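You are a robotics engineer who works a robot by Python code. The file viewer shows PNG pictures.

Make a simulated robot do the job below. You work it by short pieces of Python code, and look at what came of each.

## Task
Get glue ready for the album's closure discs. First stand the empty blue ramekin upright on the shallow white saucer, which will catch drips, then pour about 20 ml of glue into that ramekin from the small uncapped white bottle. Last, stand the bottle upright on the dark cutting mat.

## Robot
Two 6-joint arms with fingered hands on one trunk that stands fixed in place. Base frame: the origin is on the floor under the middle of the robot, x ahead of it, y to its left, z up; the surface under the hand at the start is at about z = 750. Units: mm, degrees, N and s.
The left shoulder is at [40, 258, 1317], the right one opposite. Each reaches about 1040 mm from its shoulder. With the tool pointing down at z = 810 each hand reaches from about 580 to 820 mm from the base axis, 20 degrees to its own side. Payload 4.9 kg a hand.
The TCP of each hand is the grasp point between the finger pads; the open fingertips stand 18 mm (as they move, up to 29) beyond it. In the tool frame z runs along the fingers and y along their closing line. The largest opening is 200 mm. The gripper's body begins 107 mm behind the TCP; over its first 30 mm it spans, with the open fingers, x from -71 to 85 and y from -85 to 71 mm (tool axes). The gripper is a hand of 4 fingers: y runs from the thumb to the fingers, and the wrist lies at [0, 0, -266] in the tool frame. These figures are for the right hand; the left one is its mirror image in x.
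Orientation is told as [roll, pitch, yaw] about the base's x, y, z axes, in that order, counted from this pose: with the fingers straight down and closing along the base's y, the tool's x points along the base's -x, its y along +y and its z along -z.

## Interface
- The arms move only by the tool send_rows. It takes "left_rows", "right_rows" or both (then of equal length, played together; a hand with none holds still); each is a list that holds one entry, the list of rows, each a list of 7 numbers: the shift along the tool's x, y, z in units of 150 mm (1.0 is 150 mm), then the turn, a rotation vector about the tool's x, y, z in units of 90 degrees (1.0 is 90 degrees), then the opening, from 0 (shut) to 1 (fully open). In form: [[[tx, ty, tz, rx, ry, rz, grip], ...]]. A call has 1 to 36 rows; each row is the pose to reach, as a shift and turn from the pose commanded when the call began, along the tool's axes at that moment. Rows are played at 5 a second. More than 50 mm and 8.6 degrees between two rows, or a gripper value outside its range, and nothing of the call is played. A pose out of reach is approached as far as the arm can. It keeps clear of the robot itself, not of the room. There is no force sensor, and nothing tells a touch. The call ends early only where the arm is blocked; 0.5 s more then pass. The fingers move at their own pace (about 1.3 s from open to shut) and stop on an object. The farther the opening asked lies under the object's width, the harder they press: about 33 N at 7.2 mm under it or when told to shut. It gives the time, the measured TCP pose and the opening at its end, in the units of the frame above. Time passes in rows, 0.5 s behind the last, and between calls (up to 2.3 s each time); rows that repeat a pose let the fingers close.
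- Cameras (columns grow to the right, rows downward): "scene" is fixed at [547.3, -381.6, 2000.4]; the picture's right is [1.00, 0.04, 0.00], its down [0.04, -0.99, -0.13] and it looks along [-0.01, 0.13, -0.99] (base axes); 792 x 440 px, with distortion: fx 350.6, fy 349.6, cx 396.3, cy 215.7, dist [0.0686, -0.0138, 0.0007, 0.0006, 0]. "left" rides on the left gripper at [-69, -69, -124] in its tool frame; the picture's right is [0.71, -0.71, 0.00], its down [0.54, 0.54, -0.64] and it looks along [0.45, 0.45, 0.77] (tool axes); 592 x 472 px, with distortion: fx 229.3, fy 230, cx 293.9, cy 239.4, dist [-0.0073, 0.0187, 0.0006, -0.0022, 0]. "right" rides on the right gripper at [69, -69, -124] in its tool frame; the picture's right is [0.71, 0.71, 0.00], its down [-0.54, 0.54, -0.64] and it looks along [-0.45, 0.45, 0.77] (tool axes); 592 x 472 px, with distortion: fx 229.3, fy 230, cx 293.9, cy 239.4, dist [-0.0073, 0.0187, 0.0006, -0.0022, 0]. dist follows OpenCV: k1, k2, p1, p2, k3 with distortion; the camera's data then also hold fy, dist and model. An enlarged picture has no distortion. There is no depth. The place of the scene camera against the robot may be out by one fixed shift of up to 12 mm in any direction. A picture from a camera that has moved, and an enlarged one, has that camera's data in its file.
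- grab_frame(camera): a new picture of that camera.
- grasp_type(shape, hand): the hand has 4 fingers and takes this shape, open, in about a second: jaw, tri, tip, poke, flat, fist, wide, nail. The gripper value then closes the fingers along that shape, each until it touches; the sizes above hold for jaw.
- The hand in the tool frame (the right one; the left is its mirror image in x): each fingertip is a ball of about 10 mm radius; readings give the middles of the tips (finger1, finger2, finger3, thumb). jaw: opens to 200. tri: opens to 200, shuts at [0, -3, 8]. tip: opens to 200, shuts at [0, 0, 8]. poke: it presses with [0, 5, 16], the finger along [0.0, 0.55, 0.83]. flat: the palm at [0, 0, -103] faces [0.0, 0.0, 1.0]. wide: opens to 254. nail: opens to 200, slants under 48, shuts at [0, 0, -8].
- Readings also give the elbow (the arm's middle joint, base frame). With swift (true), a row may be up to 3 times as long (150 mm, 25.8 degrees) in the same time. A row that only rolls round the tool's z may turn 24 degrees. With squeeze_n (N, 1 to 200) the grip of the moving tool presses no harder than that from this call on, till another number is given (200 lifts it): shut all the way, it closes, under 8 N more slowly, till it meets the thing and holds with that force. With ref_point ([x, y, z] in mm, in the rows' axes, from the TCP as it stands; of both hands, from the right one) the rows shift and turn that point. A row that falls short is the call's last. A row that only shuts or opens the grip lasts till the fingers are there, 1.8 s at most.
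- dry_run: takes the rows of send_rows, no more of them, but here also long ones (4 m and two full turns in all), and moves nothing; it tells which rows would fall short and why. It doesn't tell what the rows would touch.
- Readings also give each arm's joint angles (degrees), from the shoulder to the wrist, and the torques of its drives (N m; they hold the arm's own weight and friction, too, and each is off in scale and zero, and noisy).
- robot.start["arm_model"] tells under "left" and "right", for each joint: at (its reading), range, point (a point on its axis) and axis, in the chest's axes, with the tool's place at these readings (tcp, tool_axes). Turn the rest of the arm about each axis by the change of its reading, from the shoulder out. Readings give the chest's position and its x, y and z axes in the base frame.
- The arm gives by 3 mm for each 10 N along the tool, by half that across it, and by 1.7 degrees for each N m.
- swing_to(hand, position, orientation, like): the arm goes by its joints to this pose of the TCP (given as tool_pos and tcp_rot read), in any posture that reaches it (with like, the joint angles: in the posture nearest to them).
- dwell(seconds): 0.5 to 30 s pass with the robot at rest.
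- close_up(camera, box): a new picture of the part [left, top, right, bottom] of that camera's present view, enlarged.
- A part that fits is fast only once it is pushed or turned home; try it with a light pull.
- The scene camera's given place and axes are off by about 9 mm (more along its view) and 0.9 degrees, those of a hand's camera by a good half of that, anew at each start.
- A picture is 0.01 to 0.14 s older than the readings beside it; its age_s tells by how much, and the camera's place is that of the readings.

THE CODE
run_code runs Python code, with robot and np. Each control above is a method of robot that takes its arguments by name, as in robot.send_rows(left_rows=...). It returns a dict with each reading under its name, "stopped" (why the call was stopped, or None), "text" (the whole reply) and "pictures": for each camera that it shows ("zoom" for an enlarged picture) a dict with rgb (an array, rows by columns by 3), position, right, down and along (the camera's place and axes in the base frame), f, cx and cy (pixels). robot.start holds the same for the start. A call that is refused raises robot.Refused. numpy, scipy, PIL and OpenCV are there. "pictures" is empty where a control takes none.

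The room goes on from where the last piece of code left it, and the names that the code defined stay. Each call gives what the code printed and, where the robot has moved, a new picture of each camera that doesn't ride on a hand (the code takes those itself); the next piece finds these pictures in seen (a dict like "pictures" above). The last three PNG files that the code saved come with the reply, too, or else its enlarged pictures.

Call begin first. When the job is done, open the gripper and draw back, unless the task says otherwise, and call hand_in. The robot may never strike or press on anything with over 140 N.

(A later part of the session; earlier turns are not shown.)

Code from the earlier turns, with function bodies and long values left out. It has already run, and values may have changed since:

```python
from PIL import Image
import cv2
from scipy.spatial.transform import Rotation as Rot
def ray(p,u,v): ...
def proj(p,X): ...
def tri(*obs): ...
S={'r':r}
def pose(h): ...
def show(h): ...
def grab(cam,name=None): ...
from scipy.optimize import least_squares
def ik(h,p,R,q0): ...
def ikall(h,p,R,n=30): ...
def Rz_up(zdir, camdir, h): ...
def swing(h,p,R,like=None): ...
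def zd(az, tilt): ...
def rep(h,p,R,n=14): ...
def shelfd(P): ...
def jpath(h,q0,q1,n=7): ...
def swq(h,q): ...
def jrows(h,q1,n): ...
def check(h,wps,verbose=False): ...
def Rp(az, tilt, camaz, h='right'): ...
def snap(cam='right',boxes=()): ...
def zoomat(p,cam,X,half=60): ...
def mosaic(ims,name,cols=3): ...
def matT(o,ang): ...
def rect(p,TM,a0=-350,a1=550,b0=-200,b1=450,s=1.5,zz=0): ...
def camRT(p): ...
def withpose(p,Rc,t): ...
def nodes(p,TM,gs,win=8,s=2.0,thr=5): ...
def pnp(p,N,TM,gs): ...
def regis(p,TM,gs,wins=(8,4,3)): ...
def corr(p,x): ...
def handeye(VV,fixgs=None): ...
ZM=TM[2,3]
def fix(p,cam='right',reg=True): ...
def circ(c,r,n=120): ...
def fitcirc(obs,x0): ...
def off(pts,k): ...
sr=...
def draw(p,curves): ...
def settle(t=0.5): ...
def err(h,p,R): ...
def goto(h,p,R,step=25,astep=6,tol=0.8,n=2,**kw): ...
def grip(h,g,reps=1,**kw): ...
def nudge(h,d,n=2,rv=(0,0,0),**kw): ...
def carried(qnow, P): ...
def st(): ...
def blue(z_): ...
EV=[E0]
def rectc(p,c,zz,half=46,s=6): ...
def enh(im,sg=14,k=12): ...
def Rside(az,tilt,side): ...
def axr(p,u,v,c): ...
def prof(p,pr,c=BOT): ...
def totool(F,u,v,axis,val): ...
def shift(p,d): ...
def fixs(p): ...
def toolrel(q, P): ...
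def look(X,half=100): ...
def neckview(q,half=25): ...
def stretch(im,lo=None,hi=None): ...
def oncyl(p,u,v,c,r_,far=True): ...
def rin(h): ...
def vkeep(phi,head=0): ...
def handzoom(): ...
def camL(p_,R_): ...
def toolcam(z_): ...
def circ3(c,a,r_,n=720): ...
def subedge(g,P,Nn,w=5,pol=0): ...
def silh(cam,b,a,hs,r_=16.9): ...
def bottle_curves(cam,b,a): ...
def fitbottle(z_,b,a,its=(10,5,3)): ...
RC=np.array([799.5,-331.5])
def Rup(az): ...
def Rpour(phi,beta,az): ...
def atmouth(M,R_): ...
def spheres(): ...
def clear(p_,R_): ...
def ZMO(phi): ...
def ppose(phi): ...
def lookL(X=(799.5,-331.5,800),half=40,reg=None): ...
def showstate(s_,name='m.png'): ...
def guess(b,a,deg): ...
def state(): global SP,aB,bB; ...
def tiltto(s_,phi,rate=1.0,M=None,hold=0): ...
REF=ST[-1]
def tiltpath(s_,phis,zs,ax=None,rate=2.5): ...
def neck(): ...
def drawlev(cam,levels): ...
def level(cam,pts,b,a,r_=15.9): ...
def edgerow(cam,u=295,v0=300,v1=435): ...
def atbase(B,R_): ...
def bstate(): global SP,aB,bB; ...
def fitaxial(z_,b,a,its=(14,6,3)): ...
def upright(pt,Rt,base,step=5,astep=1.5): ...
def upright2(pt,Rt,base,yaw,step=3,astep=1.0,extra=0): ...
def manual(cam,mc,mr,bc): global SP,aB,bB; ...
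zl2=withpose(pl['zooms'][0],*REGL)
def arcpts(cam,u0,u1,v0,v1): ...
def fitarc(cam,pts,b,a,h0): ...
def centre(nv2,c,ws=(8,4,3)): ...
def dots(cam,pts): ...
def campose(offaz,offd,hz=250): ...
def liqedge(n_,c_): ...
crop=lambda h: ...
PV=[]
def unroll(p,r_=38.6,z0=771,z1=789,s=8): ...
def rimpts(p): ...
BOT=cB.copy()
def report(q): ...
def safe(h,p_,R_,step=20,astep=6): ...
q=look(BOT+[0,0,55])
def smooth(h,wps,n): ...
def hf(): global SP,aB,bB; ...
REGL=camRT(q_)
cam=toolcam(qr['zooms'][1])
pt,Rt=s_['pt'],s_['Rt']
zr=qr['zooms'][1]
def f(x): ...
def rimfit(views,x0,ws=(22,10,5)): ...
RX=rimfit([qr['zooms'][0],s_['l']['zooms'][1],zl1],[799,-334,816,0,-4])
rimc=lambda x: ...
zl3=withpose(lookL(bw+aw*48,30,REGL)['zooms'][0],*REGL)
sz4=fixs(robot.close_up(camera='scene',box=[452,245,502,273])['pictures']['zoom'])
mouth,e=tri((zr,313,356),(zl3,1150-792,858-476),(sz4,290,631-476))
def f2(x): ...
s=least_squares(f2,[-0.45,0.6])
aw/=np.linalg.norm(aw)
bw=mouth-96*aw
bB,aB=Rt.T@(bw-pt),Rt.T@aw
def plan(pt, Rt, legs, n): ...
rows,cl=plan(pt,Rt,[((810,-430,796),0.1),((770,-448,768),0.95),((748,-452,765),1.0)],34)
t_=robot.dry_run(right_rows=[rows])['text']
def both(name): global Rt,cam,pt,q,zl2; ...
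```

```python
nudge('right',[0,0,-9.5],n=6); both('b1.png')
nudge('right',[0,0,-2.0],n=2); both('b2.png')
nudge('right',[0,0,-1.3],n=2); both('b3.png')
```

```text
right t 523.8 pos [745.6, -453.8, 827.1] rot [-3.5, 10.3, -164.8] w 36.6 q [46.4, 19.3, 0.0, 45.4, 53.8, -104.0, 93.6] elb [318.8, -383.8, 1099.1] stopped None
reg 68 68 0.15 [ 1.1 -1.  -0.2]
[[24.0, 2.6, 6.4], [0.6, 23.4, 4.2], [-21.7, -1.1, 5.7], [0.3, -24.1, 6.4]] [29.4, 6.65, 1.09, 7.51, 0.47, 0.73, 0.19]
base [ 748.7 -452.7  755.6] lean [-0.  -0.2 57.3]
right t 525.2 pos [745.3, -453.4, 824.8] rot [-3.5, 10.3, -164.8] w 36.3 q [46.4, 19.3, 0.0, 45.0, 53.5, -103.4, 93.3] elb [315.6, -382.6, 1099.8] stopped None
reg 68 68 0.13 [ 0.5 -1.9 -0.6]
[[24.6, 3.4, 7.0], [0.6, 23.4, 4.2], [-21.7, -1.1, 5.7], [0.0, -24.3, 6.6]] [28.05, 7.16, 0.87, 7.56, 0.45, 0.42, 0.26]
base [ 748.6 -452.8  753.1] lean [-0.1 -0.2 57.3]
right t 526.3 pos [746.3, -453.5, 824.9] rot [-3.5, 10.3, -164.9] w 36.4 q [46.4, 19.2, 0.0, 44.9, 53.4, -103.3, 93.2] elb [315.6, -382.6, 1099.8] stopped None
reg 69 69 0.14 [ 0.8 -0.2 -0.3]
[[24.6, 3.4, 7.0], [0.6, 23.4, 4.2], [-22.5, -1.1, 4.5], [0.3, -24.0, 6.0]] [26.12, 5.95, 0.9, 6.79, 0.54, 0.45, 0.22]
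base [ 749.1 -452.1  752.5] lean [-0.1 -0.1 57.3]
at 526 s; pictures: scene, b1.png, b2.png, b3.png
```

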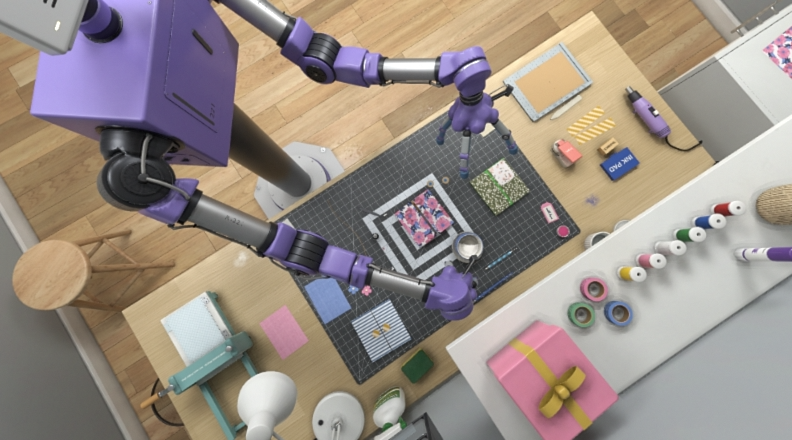

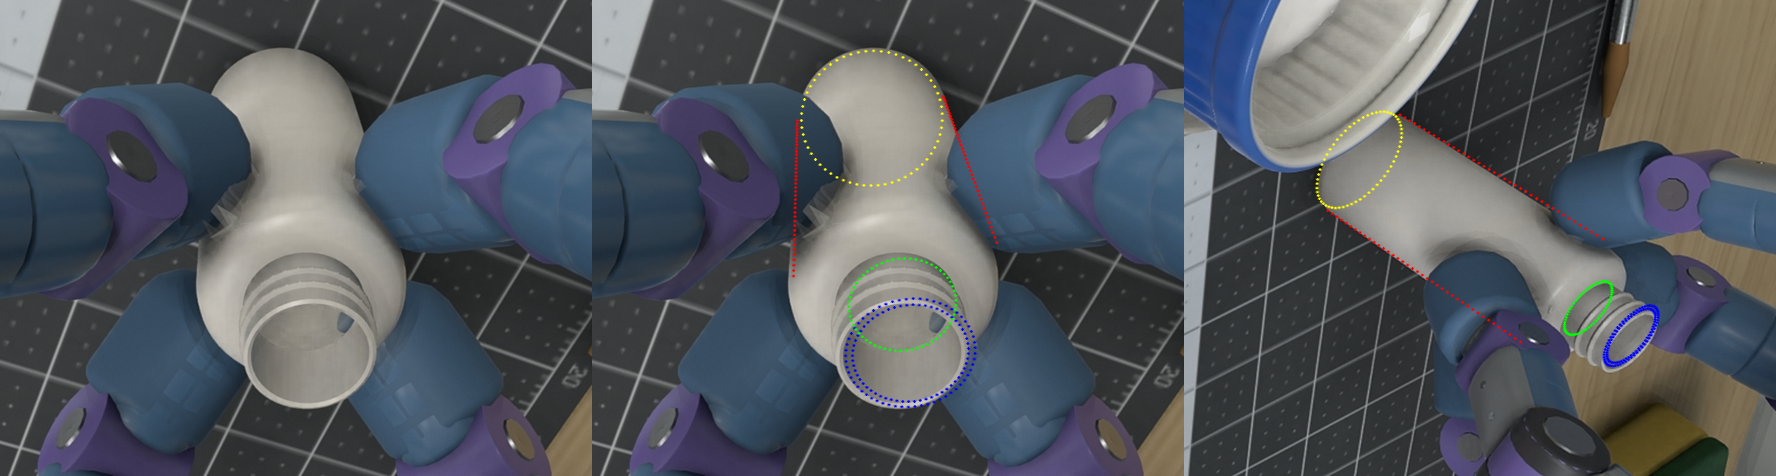

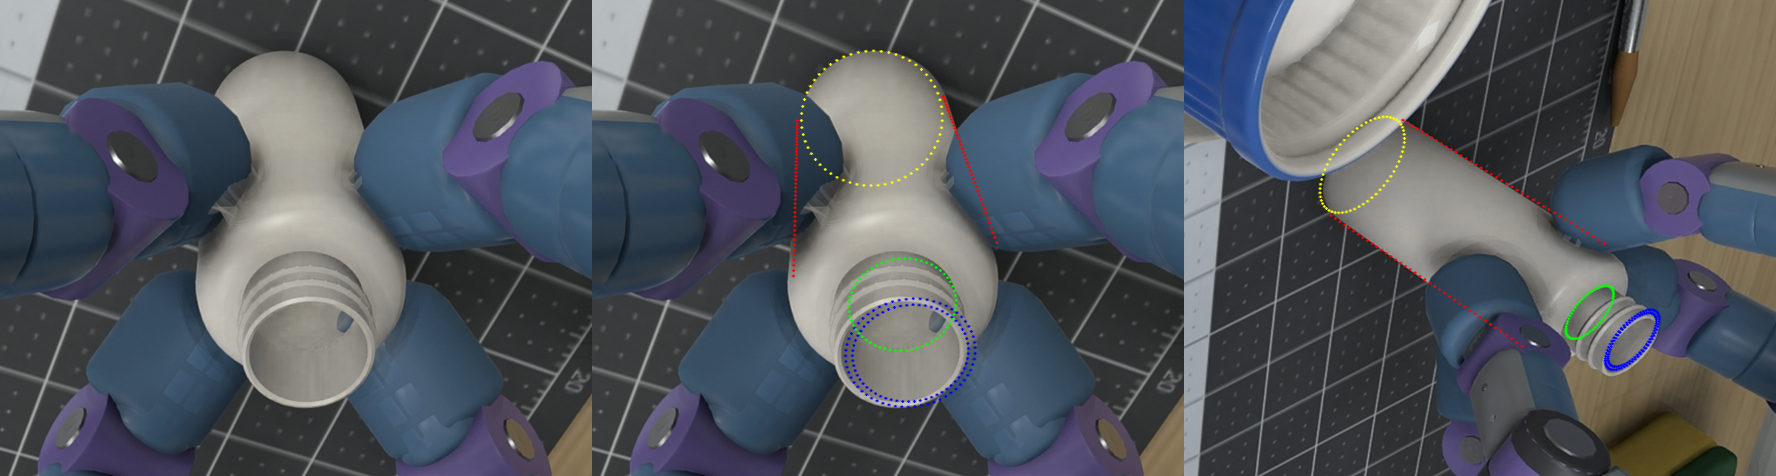

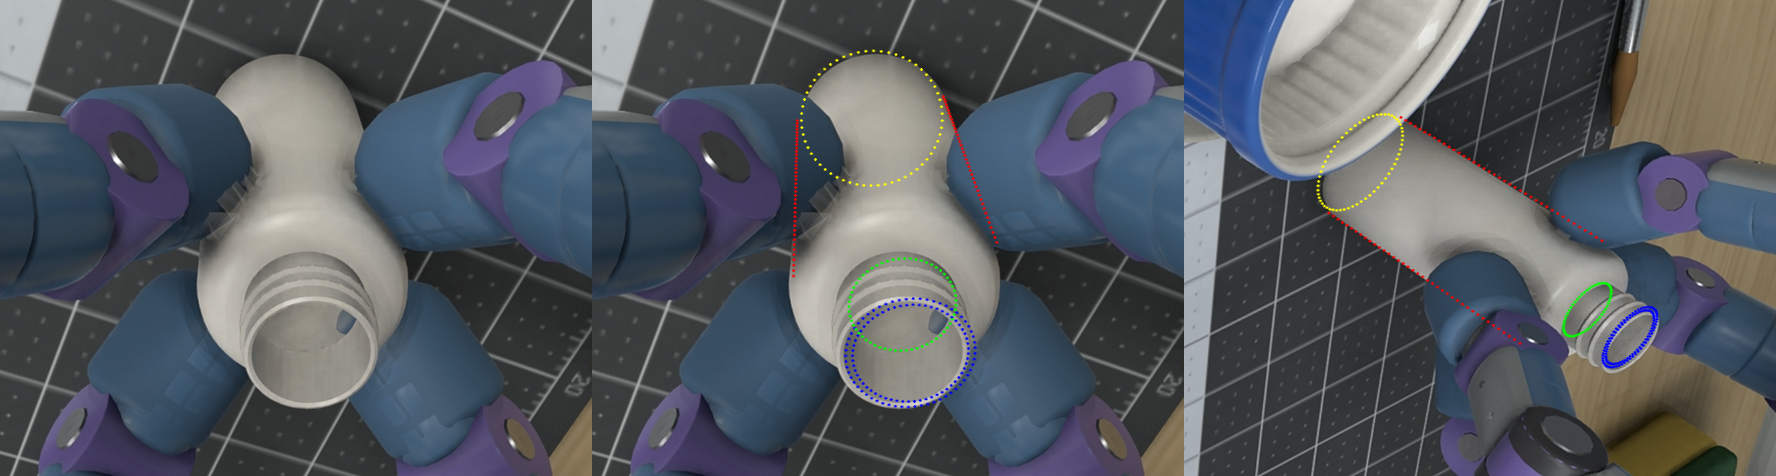

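```python
grip('right',0.42)
p0,R_=pose('right'); safe('right',p0+[-6,0,65],R_,10,3)
B3=np.array([749,-452.5,ZM]); qb=look(B3+[0,0,60],55)
safe('right',[770,-345,900],Rp(-6,14,100),12,5)
grip('right',0.62)
qa=look(np.r_[RC,800],70)
safe('right',[772,-338,900],Rp(-6,14,174),12,6)
qc=look(np.r_[RC,800],70)
pl=lookL((799.5,-335,800),36,REGL); zl1=withpose(pl['zooms'][0],*REGL)
RX=rimfit([qa['zooms'][0],qc['zooms'][0],zl1],RX,(12,6,4))
mosaic([qb['zooms'][0]]+[draw(z_,[(rimc(RX),(255,0,0)),(circ(sr,sr[3],60),(0,255,0))]) for z_ in (qa['zooms'][0],qc['zooms'][0],zl1)]+[qa,qc],'r1.png',3)
```

```text
grip 84.4 [[52.5, 0.2, 7.9], [-0.2, 50.6, 7.9], [-50.5, -0.1, 8.3], [-0.3, -50.9, 7.8]]
right t 531.0 pos [737.2, -454.6, 888.5] rot [-3.5, 10.3, -164.9] w 84.4 q [45.6, 20.8, 0.0, 55.1, 61.3, -116.1, 102.4] elb [312.6, -393.6, 1095.5] stopped None
reg 105 104 0.09 [ 1.2 -1.2  1.2]
right t 533.9 pos [772.0, -343.5, 900.6] rot [12.4, 6.6, -124.2] w 84.5 q [43.7, 7.6, 0.0, 63.3, 42.6, -113.9, 68.8] elb [317.5, -304.4, 1072.4] stopped None
grip 122.9 [[71.2, -0.4, 7.8], [-0.3, 71.2, 7.2], [-71.0, -0.3, 7.7], [0.2, -71.5, 8.3]]
reg 118 117 0.09 [0.3 0.2 1.2]
right t 538.9 pos [771.1, -337.1, 900.7] rot [10.0, -9.6, -51.9] w 122.9 q [43.5, 7.3, 0.0, 63.6, 42.7, -114.2, -4.6] elb [317.1, -304.1, 1072.3] stopped None
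reg 122 120 0.14 [ 0.1 -0.5 -0.2]
rim [799.1, -331.42, 816.66, 0.45, -8.51] [90, 90, 90] 0.17
at 539 s; pictures: scene, r1.png
```

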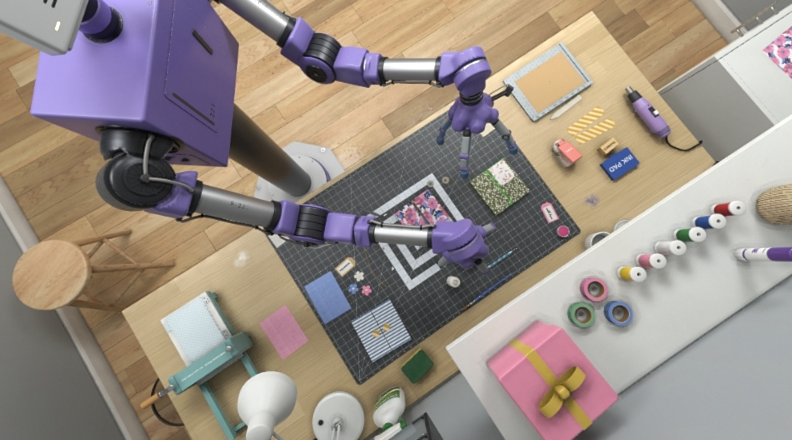

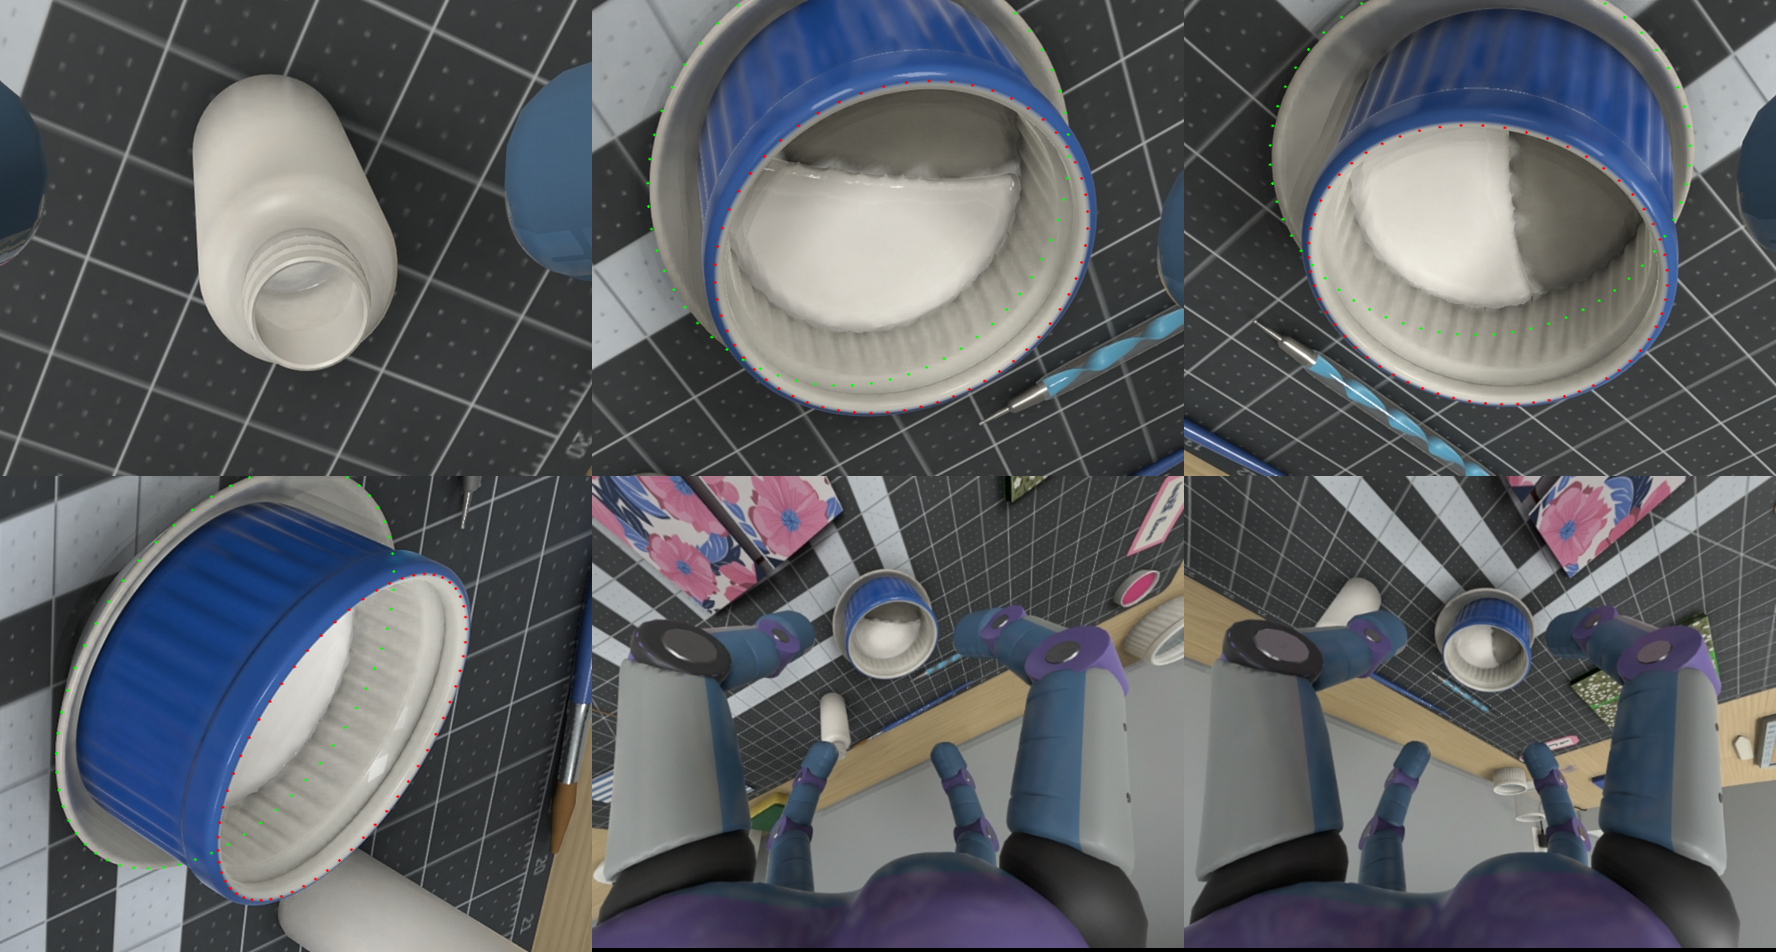

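```python
def frame(x):
    n_=np.array([x[3]/57.3,x[4]/57.3,1]); n_/=np.linalg.norm(n_); e1=np.cross([0,1,0],n_); e1/=np.linalg.norm(e1); e2=np.cross(n_,e1); T=np.eye(4); T[:3,:3]=np.stack([e1,e2,n_],1); T[:3,3]=x[:3]; return T
RX0=np.array([799.25,-331.9,816.28,-0.39,-0.69])
def unroll2(p,x,r_=38.6,z0=-45,z1=-23,s=8):
    T=frame(x); th=np.radians(np.arange(180,400,0.14)); zz=np.arange(z1,z0,-1/s); TT,Z=np.meshgrid(th,zz)
    P=np.stack([r_*np.cos(TT),r_*np.sin(TT),Z],-1).reshape(-1,3)@T[:3,:3].T+T[:3,3]; uv=proj(p,P).astype(np.float32).reshape(*TT.shape,2)
    im=cv2.remap(p['rgb'],uv[...,0],uv[...,1],cv2.INTER_CUBIC); d=p['position'][:2]-RC; az=np.arctan2(d[1],d[0]); im[:,np.cos(th-az)>-0.25]=0
    for z_ in (-39,-35,-31,-27): im[int((z1-z_)*s),::8]=(255,0,0)
    for a in range(180,400,30): im[:12,int((a-180)/0.14)]=(0,255,0)
    return im
Image.fromarray(np.vstack([unroll2(EV[1]['zooms'][0],RX0),unroll2(PV[1]['zooms'][0],RX0),unroll2(qa['zooms'][0],RX),unroll2(qc['zooms'][0],RX),unroll2(REF['l']['zooms'][1],RX0),unroll2(zl1,RX)])).save('u1.png')
T=frame(RX); T[:3,3]-=T[:3,2]*37.5
mosaic([rect(z_,T,-46,46,-46,46,6) for z_ in (qa['zooms'][0],qc['zooms'][0])],'u2.png',2)
```

```text
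at 539 s; pictures: u1.png, u2.png
```

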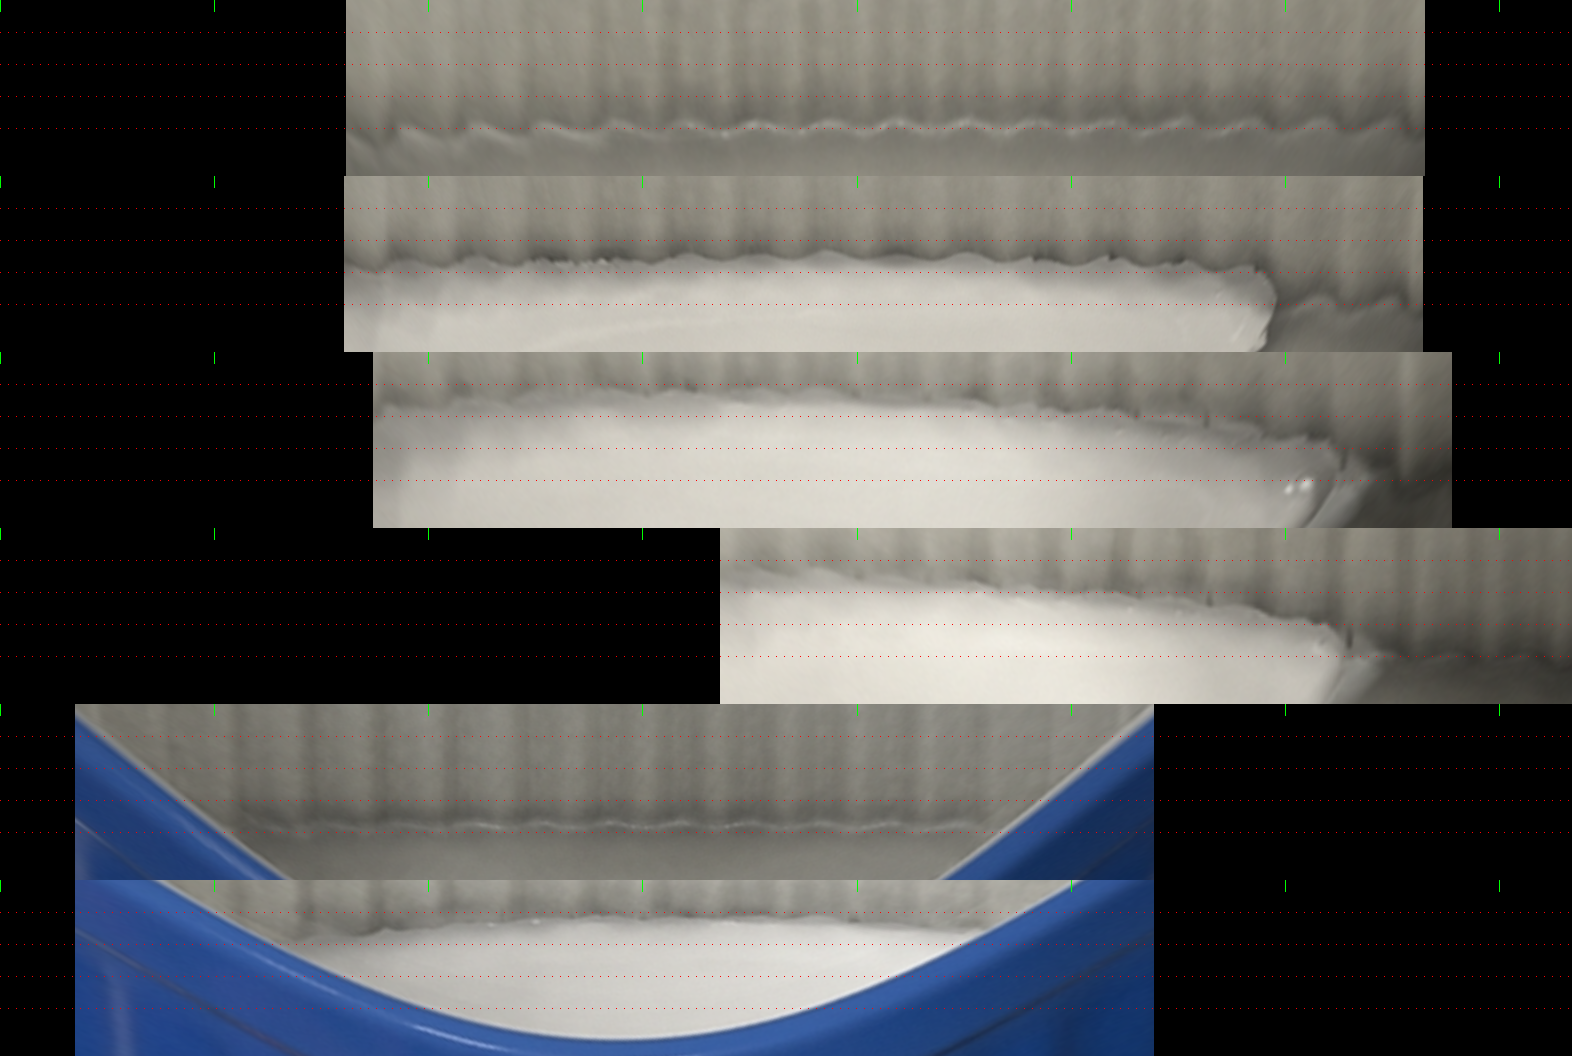

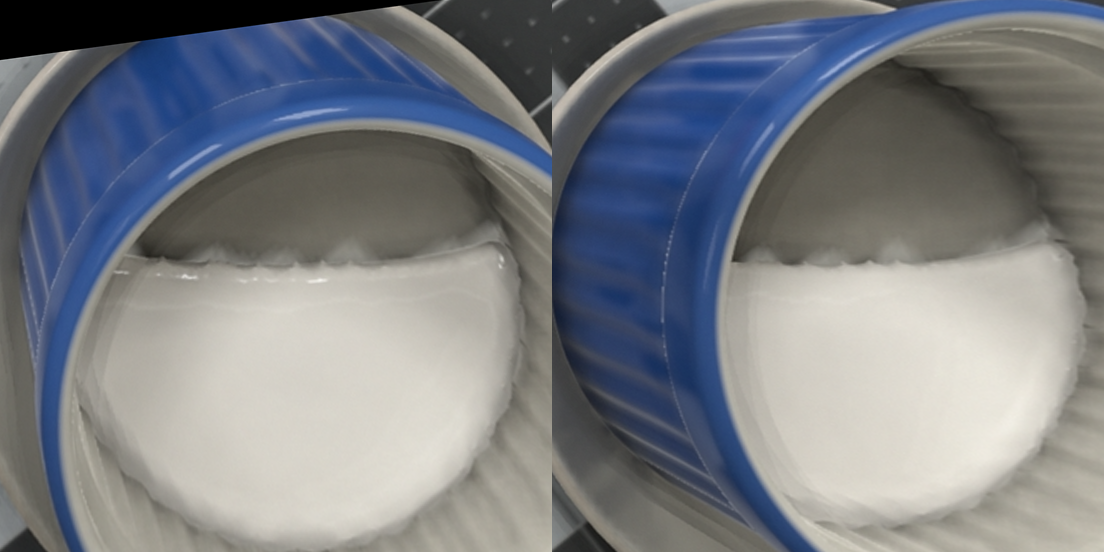

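```python
T=frame(RX); nR=T[:3,2]; rvT=np.cross([0,0,1.],nR); rvT=rvT/np.linalg.norm(rvT)*np.arccos(nR[2]); Rg2=Rot.from_rotvec(rvT).as_matrix()@Rp(-6,9,174)
Pg2=RX[:3]-nR*12.5-8*Rg2[:,2]; print(Pg2)
grip('right',0.55)
safe('right',Pg2+nR*45,Rg2,8,2)
def truepose():
    p=grab('right'); p['zooms']=[robot.close_up(camera='right',box=[200,140,380,284])['pictures']['zoom']]; q=fix(p); _,pt,Rt=toolrel(q,BOT); return q,pt,Rt
q,pt,Rt=truepose(); print(pt-Pg2)
nudge('right',Pg2+nR*4-pt,n=6,rv=np.degrees(Rot.from_matrix(Rg2@Rt.T).as_rotvec())); q,pt,Rt=truepose(); print(pt-Pg2)
nudge('right',Pg2-pt,n=2); q,pt,Rt=truepose(); print(pt-Pg2,np.degrees(Rot.from_matrix(Rg2@Rt.T).as_rotvec()))
print('tips',np.array(S['r']['right_fingertips'])@Rt.T+pt)
mosaic([q,draw(q['zooms'][0],[(rimc(RX),(255,0,0)),(circ(sr,sr[3],60),(0,255,0))])],'r2.png',2)
```

```text
[ 797.8 -330.6  812.1]
grip 109.5 [[65.0, 0.1, 8.4], [-0.8, 64.7, 8.1], [-64.0, 0.4, 7.4], [0.7, -64.9, 8.7]]
right t 543.2 pos [797.9, -337.6, 857.0] rot [11.1, 0.2, -51.5] w 109.6 q [56.1, 9.1, 0.0, 35.3, 44.6, -101.3, -14.7] elb [361.2, -318.1, 1138.6] stopped None
reg 109 109 0.12 [-0.8 -0.2 -0.4]
[ 0.4 -7.9 44.2]
right t 545.5 pos [796.8, -331.9, 815.3] rot [11.3, 0.8, -51.7] w 109.6 q [57.5, 8.4, 0.0, 26.7, 40.8, -92.2, -19.8] elb [367.6, -312.6, 1148.5] stopped None
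reg 76 75 0.13 [ 1.  -0.7  0.4]
[-0.6 -1.3  2.9]
right t 546.7 pos [799.4, -331.0, 813.0] rot [11.4, 0.8, -51.7] w 109.6 q [58.3, 8.2, 0.0, 24.9, 40.1, -90.8, -20.5] elb [369.3, -313.3, 1151.1] stopped None
reg 75 74 0.13 [ 0.2 -1.   0.6]
[0.4 0.1 0.1] [-0.1 -0.   0. ]
tips [[ 759.2 -278.4  804.7]
 [ 849.7 -290.8  817. ]
 [ 839.4 -379.5  804.3]
 [ 749.1 -368.2  790.9]]
at 547 s; pictures: scene, r2.png
```

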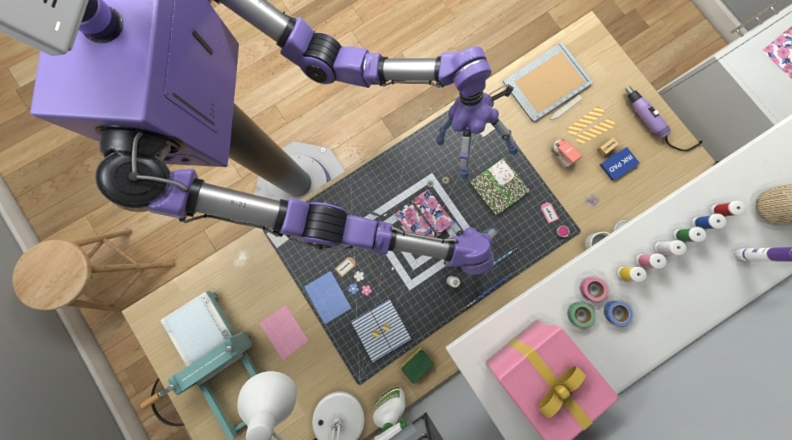

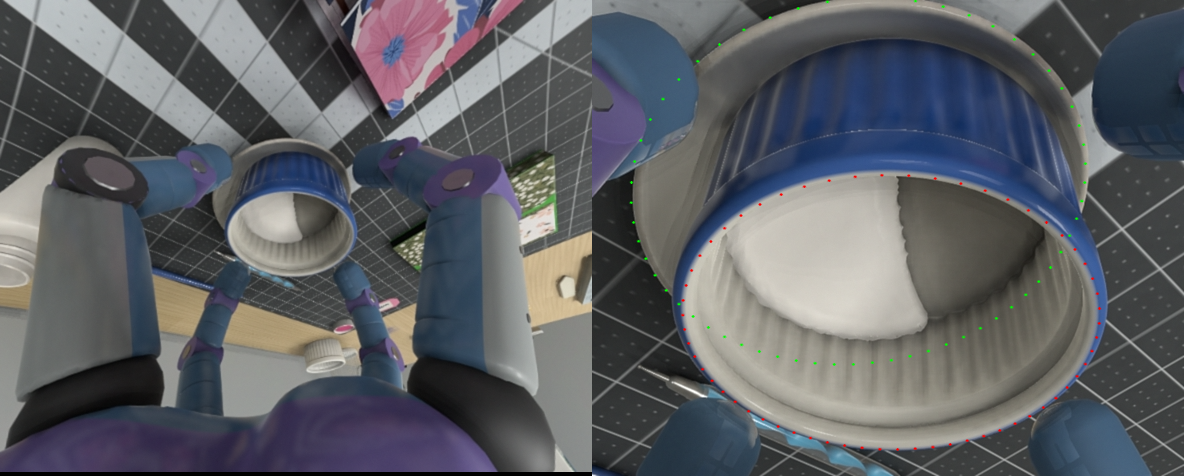

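```python
grip('right',0.0,reps=3,squeeze_n=7); grip('right',0.0,reps=2,squeeze_n=15)
def ramstate(x0,name=None,ws=(12,6,4)):
    q,pt,Rt=truepose(); zl1=withpose(lookL((799.5,-333,803),36,REGL)['zooms'][0],*REGL)
    x=rimfit([q['zooms'][0],zl1],x0,ws); print('   tq',S['r']['right_joint torques'],'w',S['r']['right_grip_width'])
    if name: mosaic([draw(z_,[(rimc(x),(255,0,0)),(circ(sr,sr[3],60),(0,255,0))]) for z_ in (q['zooms'][0],zl1)],name,2)
    return x,pt,Rt
def rammove(x,pt,Rt,ctr,n):
    n_=frame(x)[:3,2]; rv=np.cross(n_,[0,0,1.]); s_=np.linalg.norm(rv); rv=rv/max(s_,1e-9)*np.arcsin(s_); c0=x[:3]; rows=[]
    for i in range(1,n+1):
        Ri=Rot.from_rotvec(rv*i/n).as_matrix(); pi=c0+(np.array(ctr)-c0)*i/n+Ri@(pt-c0)
        rows.append([*map(float,Rt.T@(pi-pt)/150),*map(float,Rt.T@rv*(i/n)/(np.pi/2)),0.0])
    S['r']=robot.send_rows(right_rows=[rows]); settle(); show('right')
x,pt,Rt=ramstate(RX)
nudge('right',[0,0,4.5],n=3); x,pt,Rt=ramstate(x+[0,0,4,0,0],'r1.png')
rammove(x,pt,Rt,(799.1,-332.1,820.5),10)
x,pt,Rt=ramstate([799.1,-332.1,820.5,0,0],'r2.png')
```

```text
grip 83.4 [[50.8, 1.1, 7.2], [-0.2, 51.9, 7.2], [-51.7, -0.3, 7.8], [-0.1, -50.4, 7.6]]
grip 83.4 [[50.6, 1.5, 9.0], [0.2, 51.3, 6.7], [-51.1, 0.2, 8.2], [-0.1, -50.4, 7.6]]
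reg 73 70 0.1 [-0.4 -1.3  0.3]
rim [798.88, -331.61, 816.47, -0.09, -8.72] [90, 86] 0.19
   tq [33.54, 2.41, 0.35, 7.99, 0.48, 0.57, 0.3] w 83.4
right t 552.1 pos [798.1, -329.6, 817.9] rot [11.3, 0.8, -51.7] w 83.4 q [57.6, 8.2, 0.0, 26.9, 40.8, -92.5, -19.4] elb [369.0, -312.3, 1145.4] stopped None
reg 71 70 0.13 [-0.1  0.6  0.4]
rim [798.83, -330.08, 822.03, -0.18, -8.66] [90, 86] 0.23
   tq [34.16, 3.3, 0.29, 6.98, 0.47, 0.64, 0.17] w 83.4
right t 554.9 pos [798.5, -332.0, 815.1] rot [5.9, -5.7, -51.3] w 83.3 q [56.4, 5.5, 0.0, 29.5, 30.8, -93.0, -16.0] elb [365.8, -293.5, 1138.2] stopped None
reg 69 63 0.17 [ 0.5  0.1 -0.2]
rim [799.48, -332.54, 820.74, 0.08, -0.23] [90, 90] 0.2
   tq [33.4, 0.68, 0.84, 8.38, 0.31, 0.42, 0.29] w 83.3
at 555 s; pictures: scene, r1.png, r2.png
```

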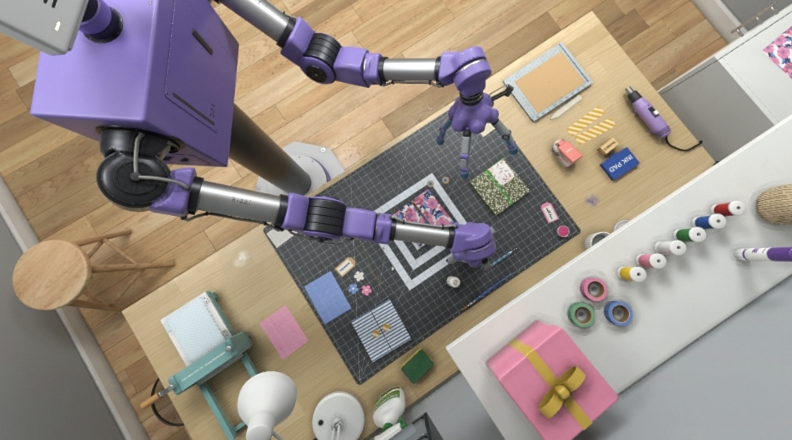

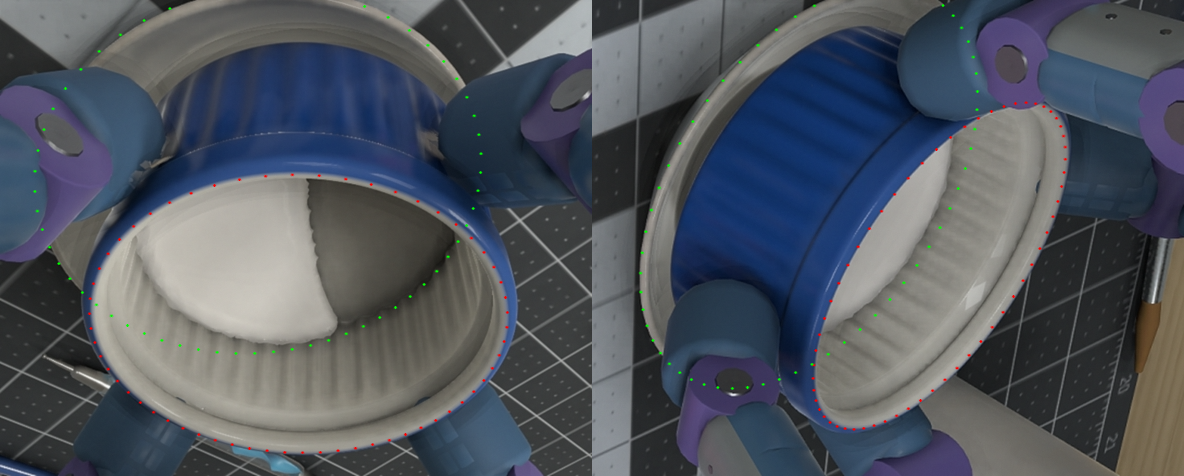

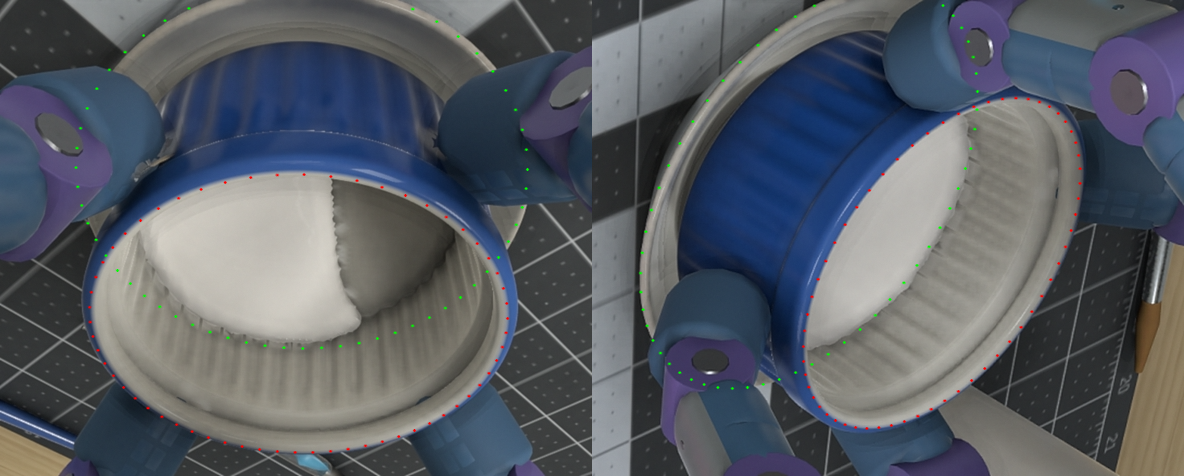

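```python
rammove(x,pt,Rt,(799.2,-332.1,817.0),4)
x,pt,Rt=ramstate([799.1,-332.1,817,0,0])
nudge('right',[0,0,-1.5],n=2); x,pt,Rt=ramstate(x,'r1.png')
```

```text
right t 556.7 pos [798.3, -331.6, 811.5] rot [5.6, -6.1, -51.3] w 83.3 q [56.4, 5.3, 0.0, 29.0, 29.9, -92.3, -16.1] elb [367.8, -292.3, 1140.6] stopped None
reg 65 63 0.16 [ 0.6 -0.2  1.2]
rim [799.05, -332.17, 816.79, 0.14, 0.15] [90, 90] 0.19
   tq [33.53, 1.44, 0.79, 8.06, 0.27, 0.44, 0.2] w 83.3
right t 557.9 pos [798.6, -331.9, 811.1] rot [5.7, -6.2, -51.3] w 83.3 q [56.6, 5.3, 0.0, 28.6, 29.8, -91.9, -16.3] elb [366.8, -291.9, 1138.7] stopped None
reg 65 63 0.15 [ 0.6 -0.1  1.2]
rim [799.36, -332.38, 816.55, 0.11, 0.1] [90, 90] 0.22
   tq [30.45, 3.58, 0.56, 7.23, 0.03, 0.27, 0.27] w 83.3
at 558 s; pictures: scene, r1.png
```

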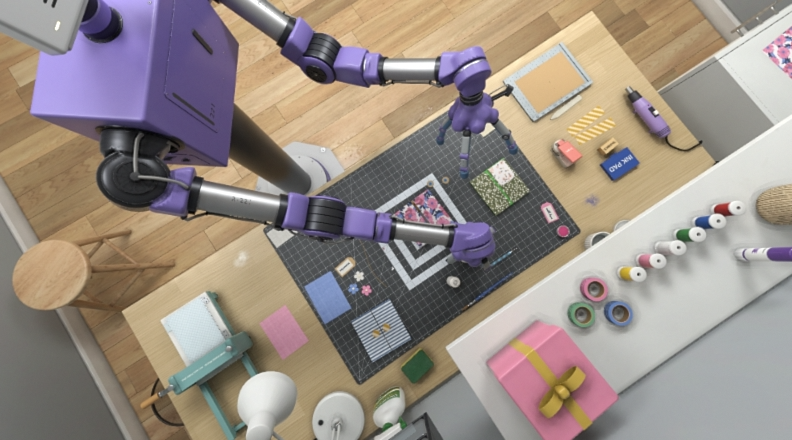

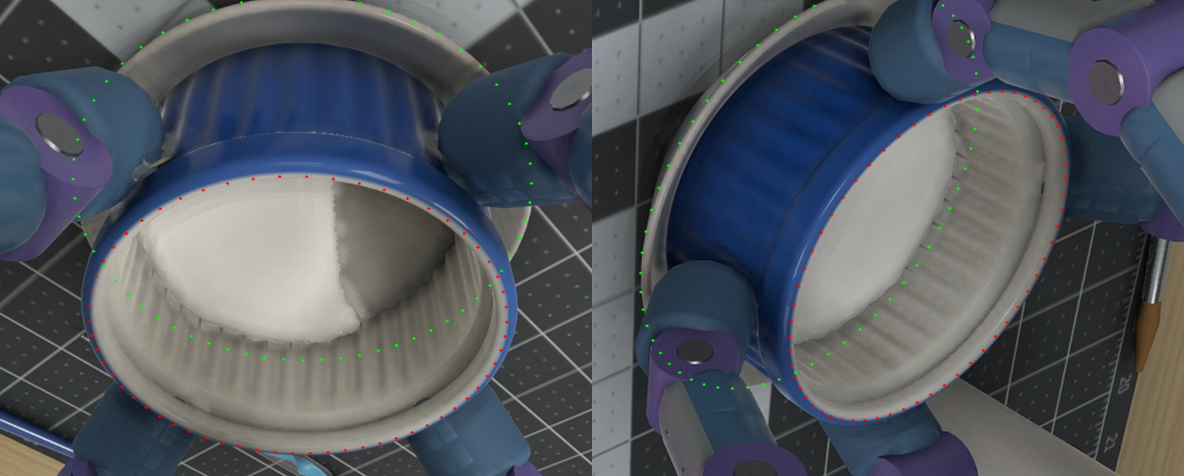

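```python
grip('right',0.56)
p0,R_=pose('right'); safe('right',p0+[-12,0,80],R_,10,3)
safe('right',[772,-342,895],Rp(-6,14,100),12,6); settle(5)
qa=look(np.r_[RC,792],52); zl1=withpose(lookL((799.5,-333,803),30,REGL)['zooms'][0],*REGL)
safe('right',[742,-440,905],Rp(-12,10,0+30),12,7)
qb=look(B3+[0,0,70],50)
RX3=rimfit([qa['zooms'][0],zl1],[799.2,-332.2,816.5,0,0],(12,6,4))
Image.fromarray(np.vstack([unroll2(EV[1]['zooms'][0],RX0),unroll2(qa['zooms'][0],RX3),unroll2(REF['l']['zooms'][1],RX0),unroll2(zl1,RX3)])).save('u1.png')
sz5=fixs(robot.close_up(camera='scene',box=[436,229,500,265])['pictures']['zoom'])
T=frame(RX3); T[:3,3]-=T[:3,2]*37.5
mosaic([rect(qa['zooms'][0],T,-46,46,-46,46,6),rect(sz5,T,-46,46,-46,46,6),qb['zooms'][0]],'u2.png',3)
```

```text
grip 112.0 [[65.8, 0.0, 8.1], [0.5, 66.4, 7.5], [-66.1, 0.0, 8.2], [-0.1, -66.2, 7.7]]
right t 562.5 pos [785.7, -332.1, 889.1] rot [5.6, -6.0, -51.2] w 112.0 q [51.8, 5.9, 0.0, 48.4, 39.9, -112.4, -6.3] elb [353.8, -297.0, 1111.3] stopped None
right t 565.9 pos [773.5, -342.1, 895.5] rot [12.3, 7.0, -123.9] w 112.0 q [43.6, 7.7, 0.0, 62.7, 42.6, -113.0, 68.1] elb [318.6, -308.7, 1073.8] stopped None
reg 112 109 0.09 [ 0.1  0.4 -0.4]
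right t 574.0 pos [741.1, -438.9, 907.1] rot [-0.4, 10.0, 164.5] w 112.0 q [44.1, 16.8, 0.0, 61.8, 52.3, -119.7, 137.8] elb [313.5, -366.2, 1084.4] stopped None
reg 124 122 0.17 [ 0.2 -1.4 -0. ]
rim [799.56, -331.77, 817.16, 0.07, 0.22] [69, 90] 0.11
at 574 s; pictures: scene, u1.png, u2.png
```

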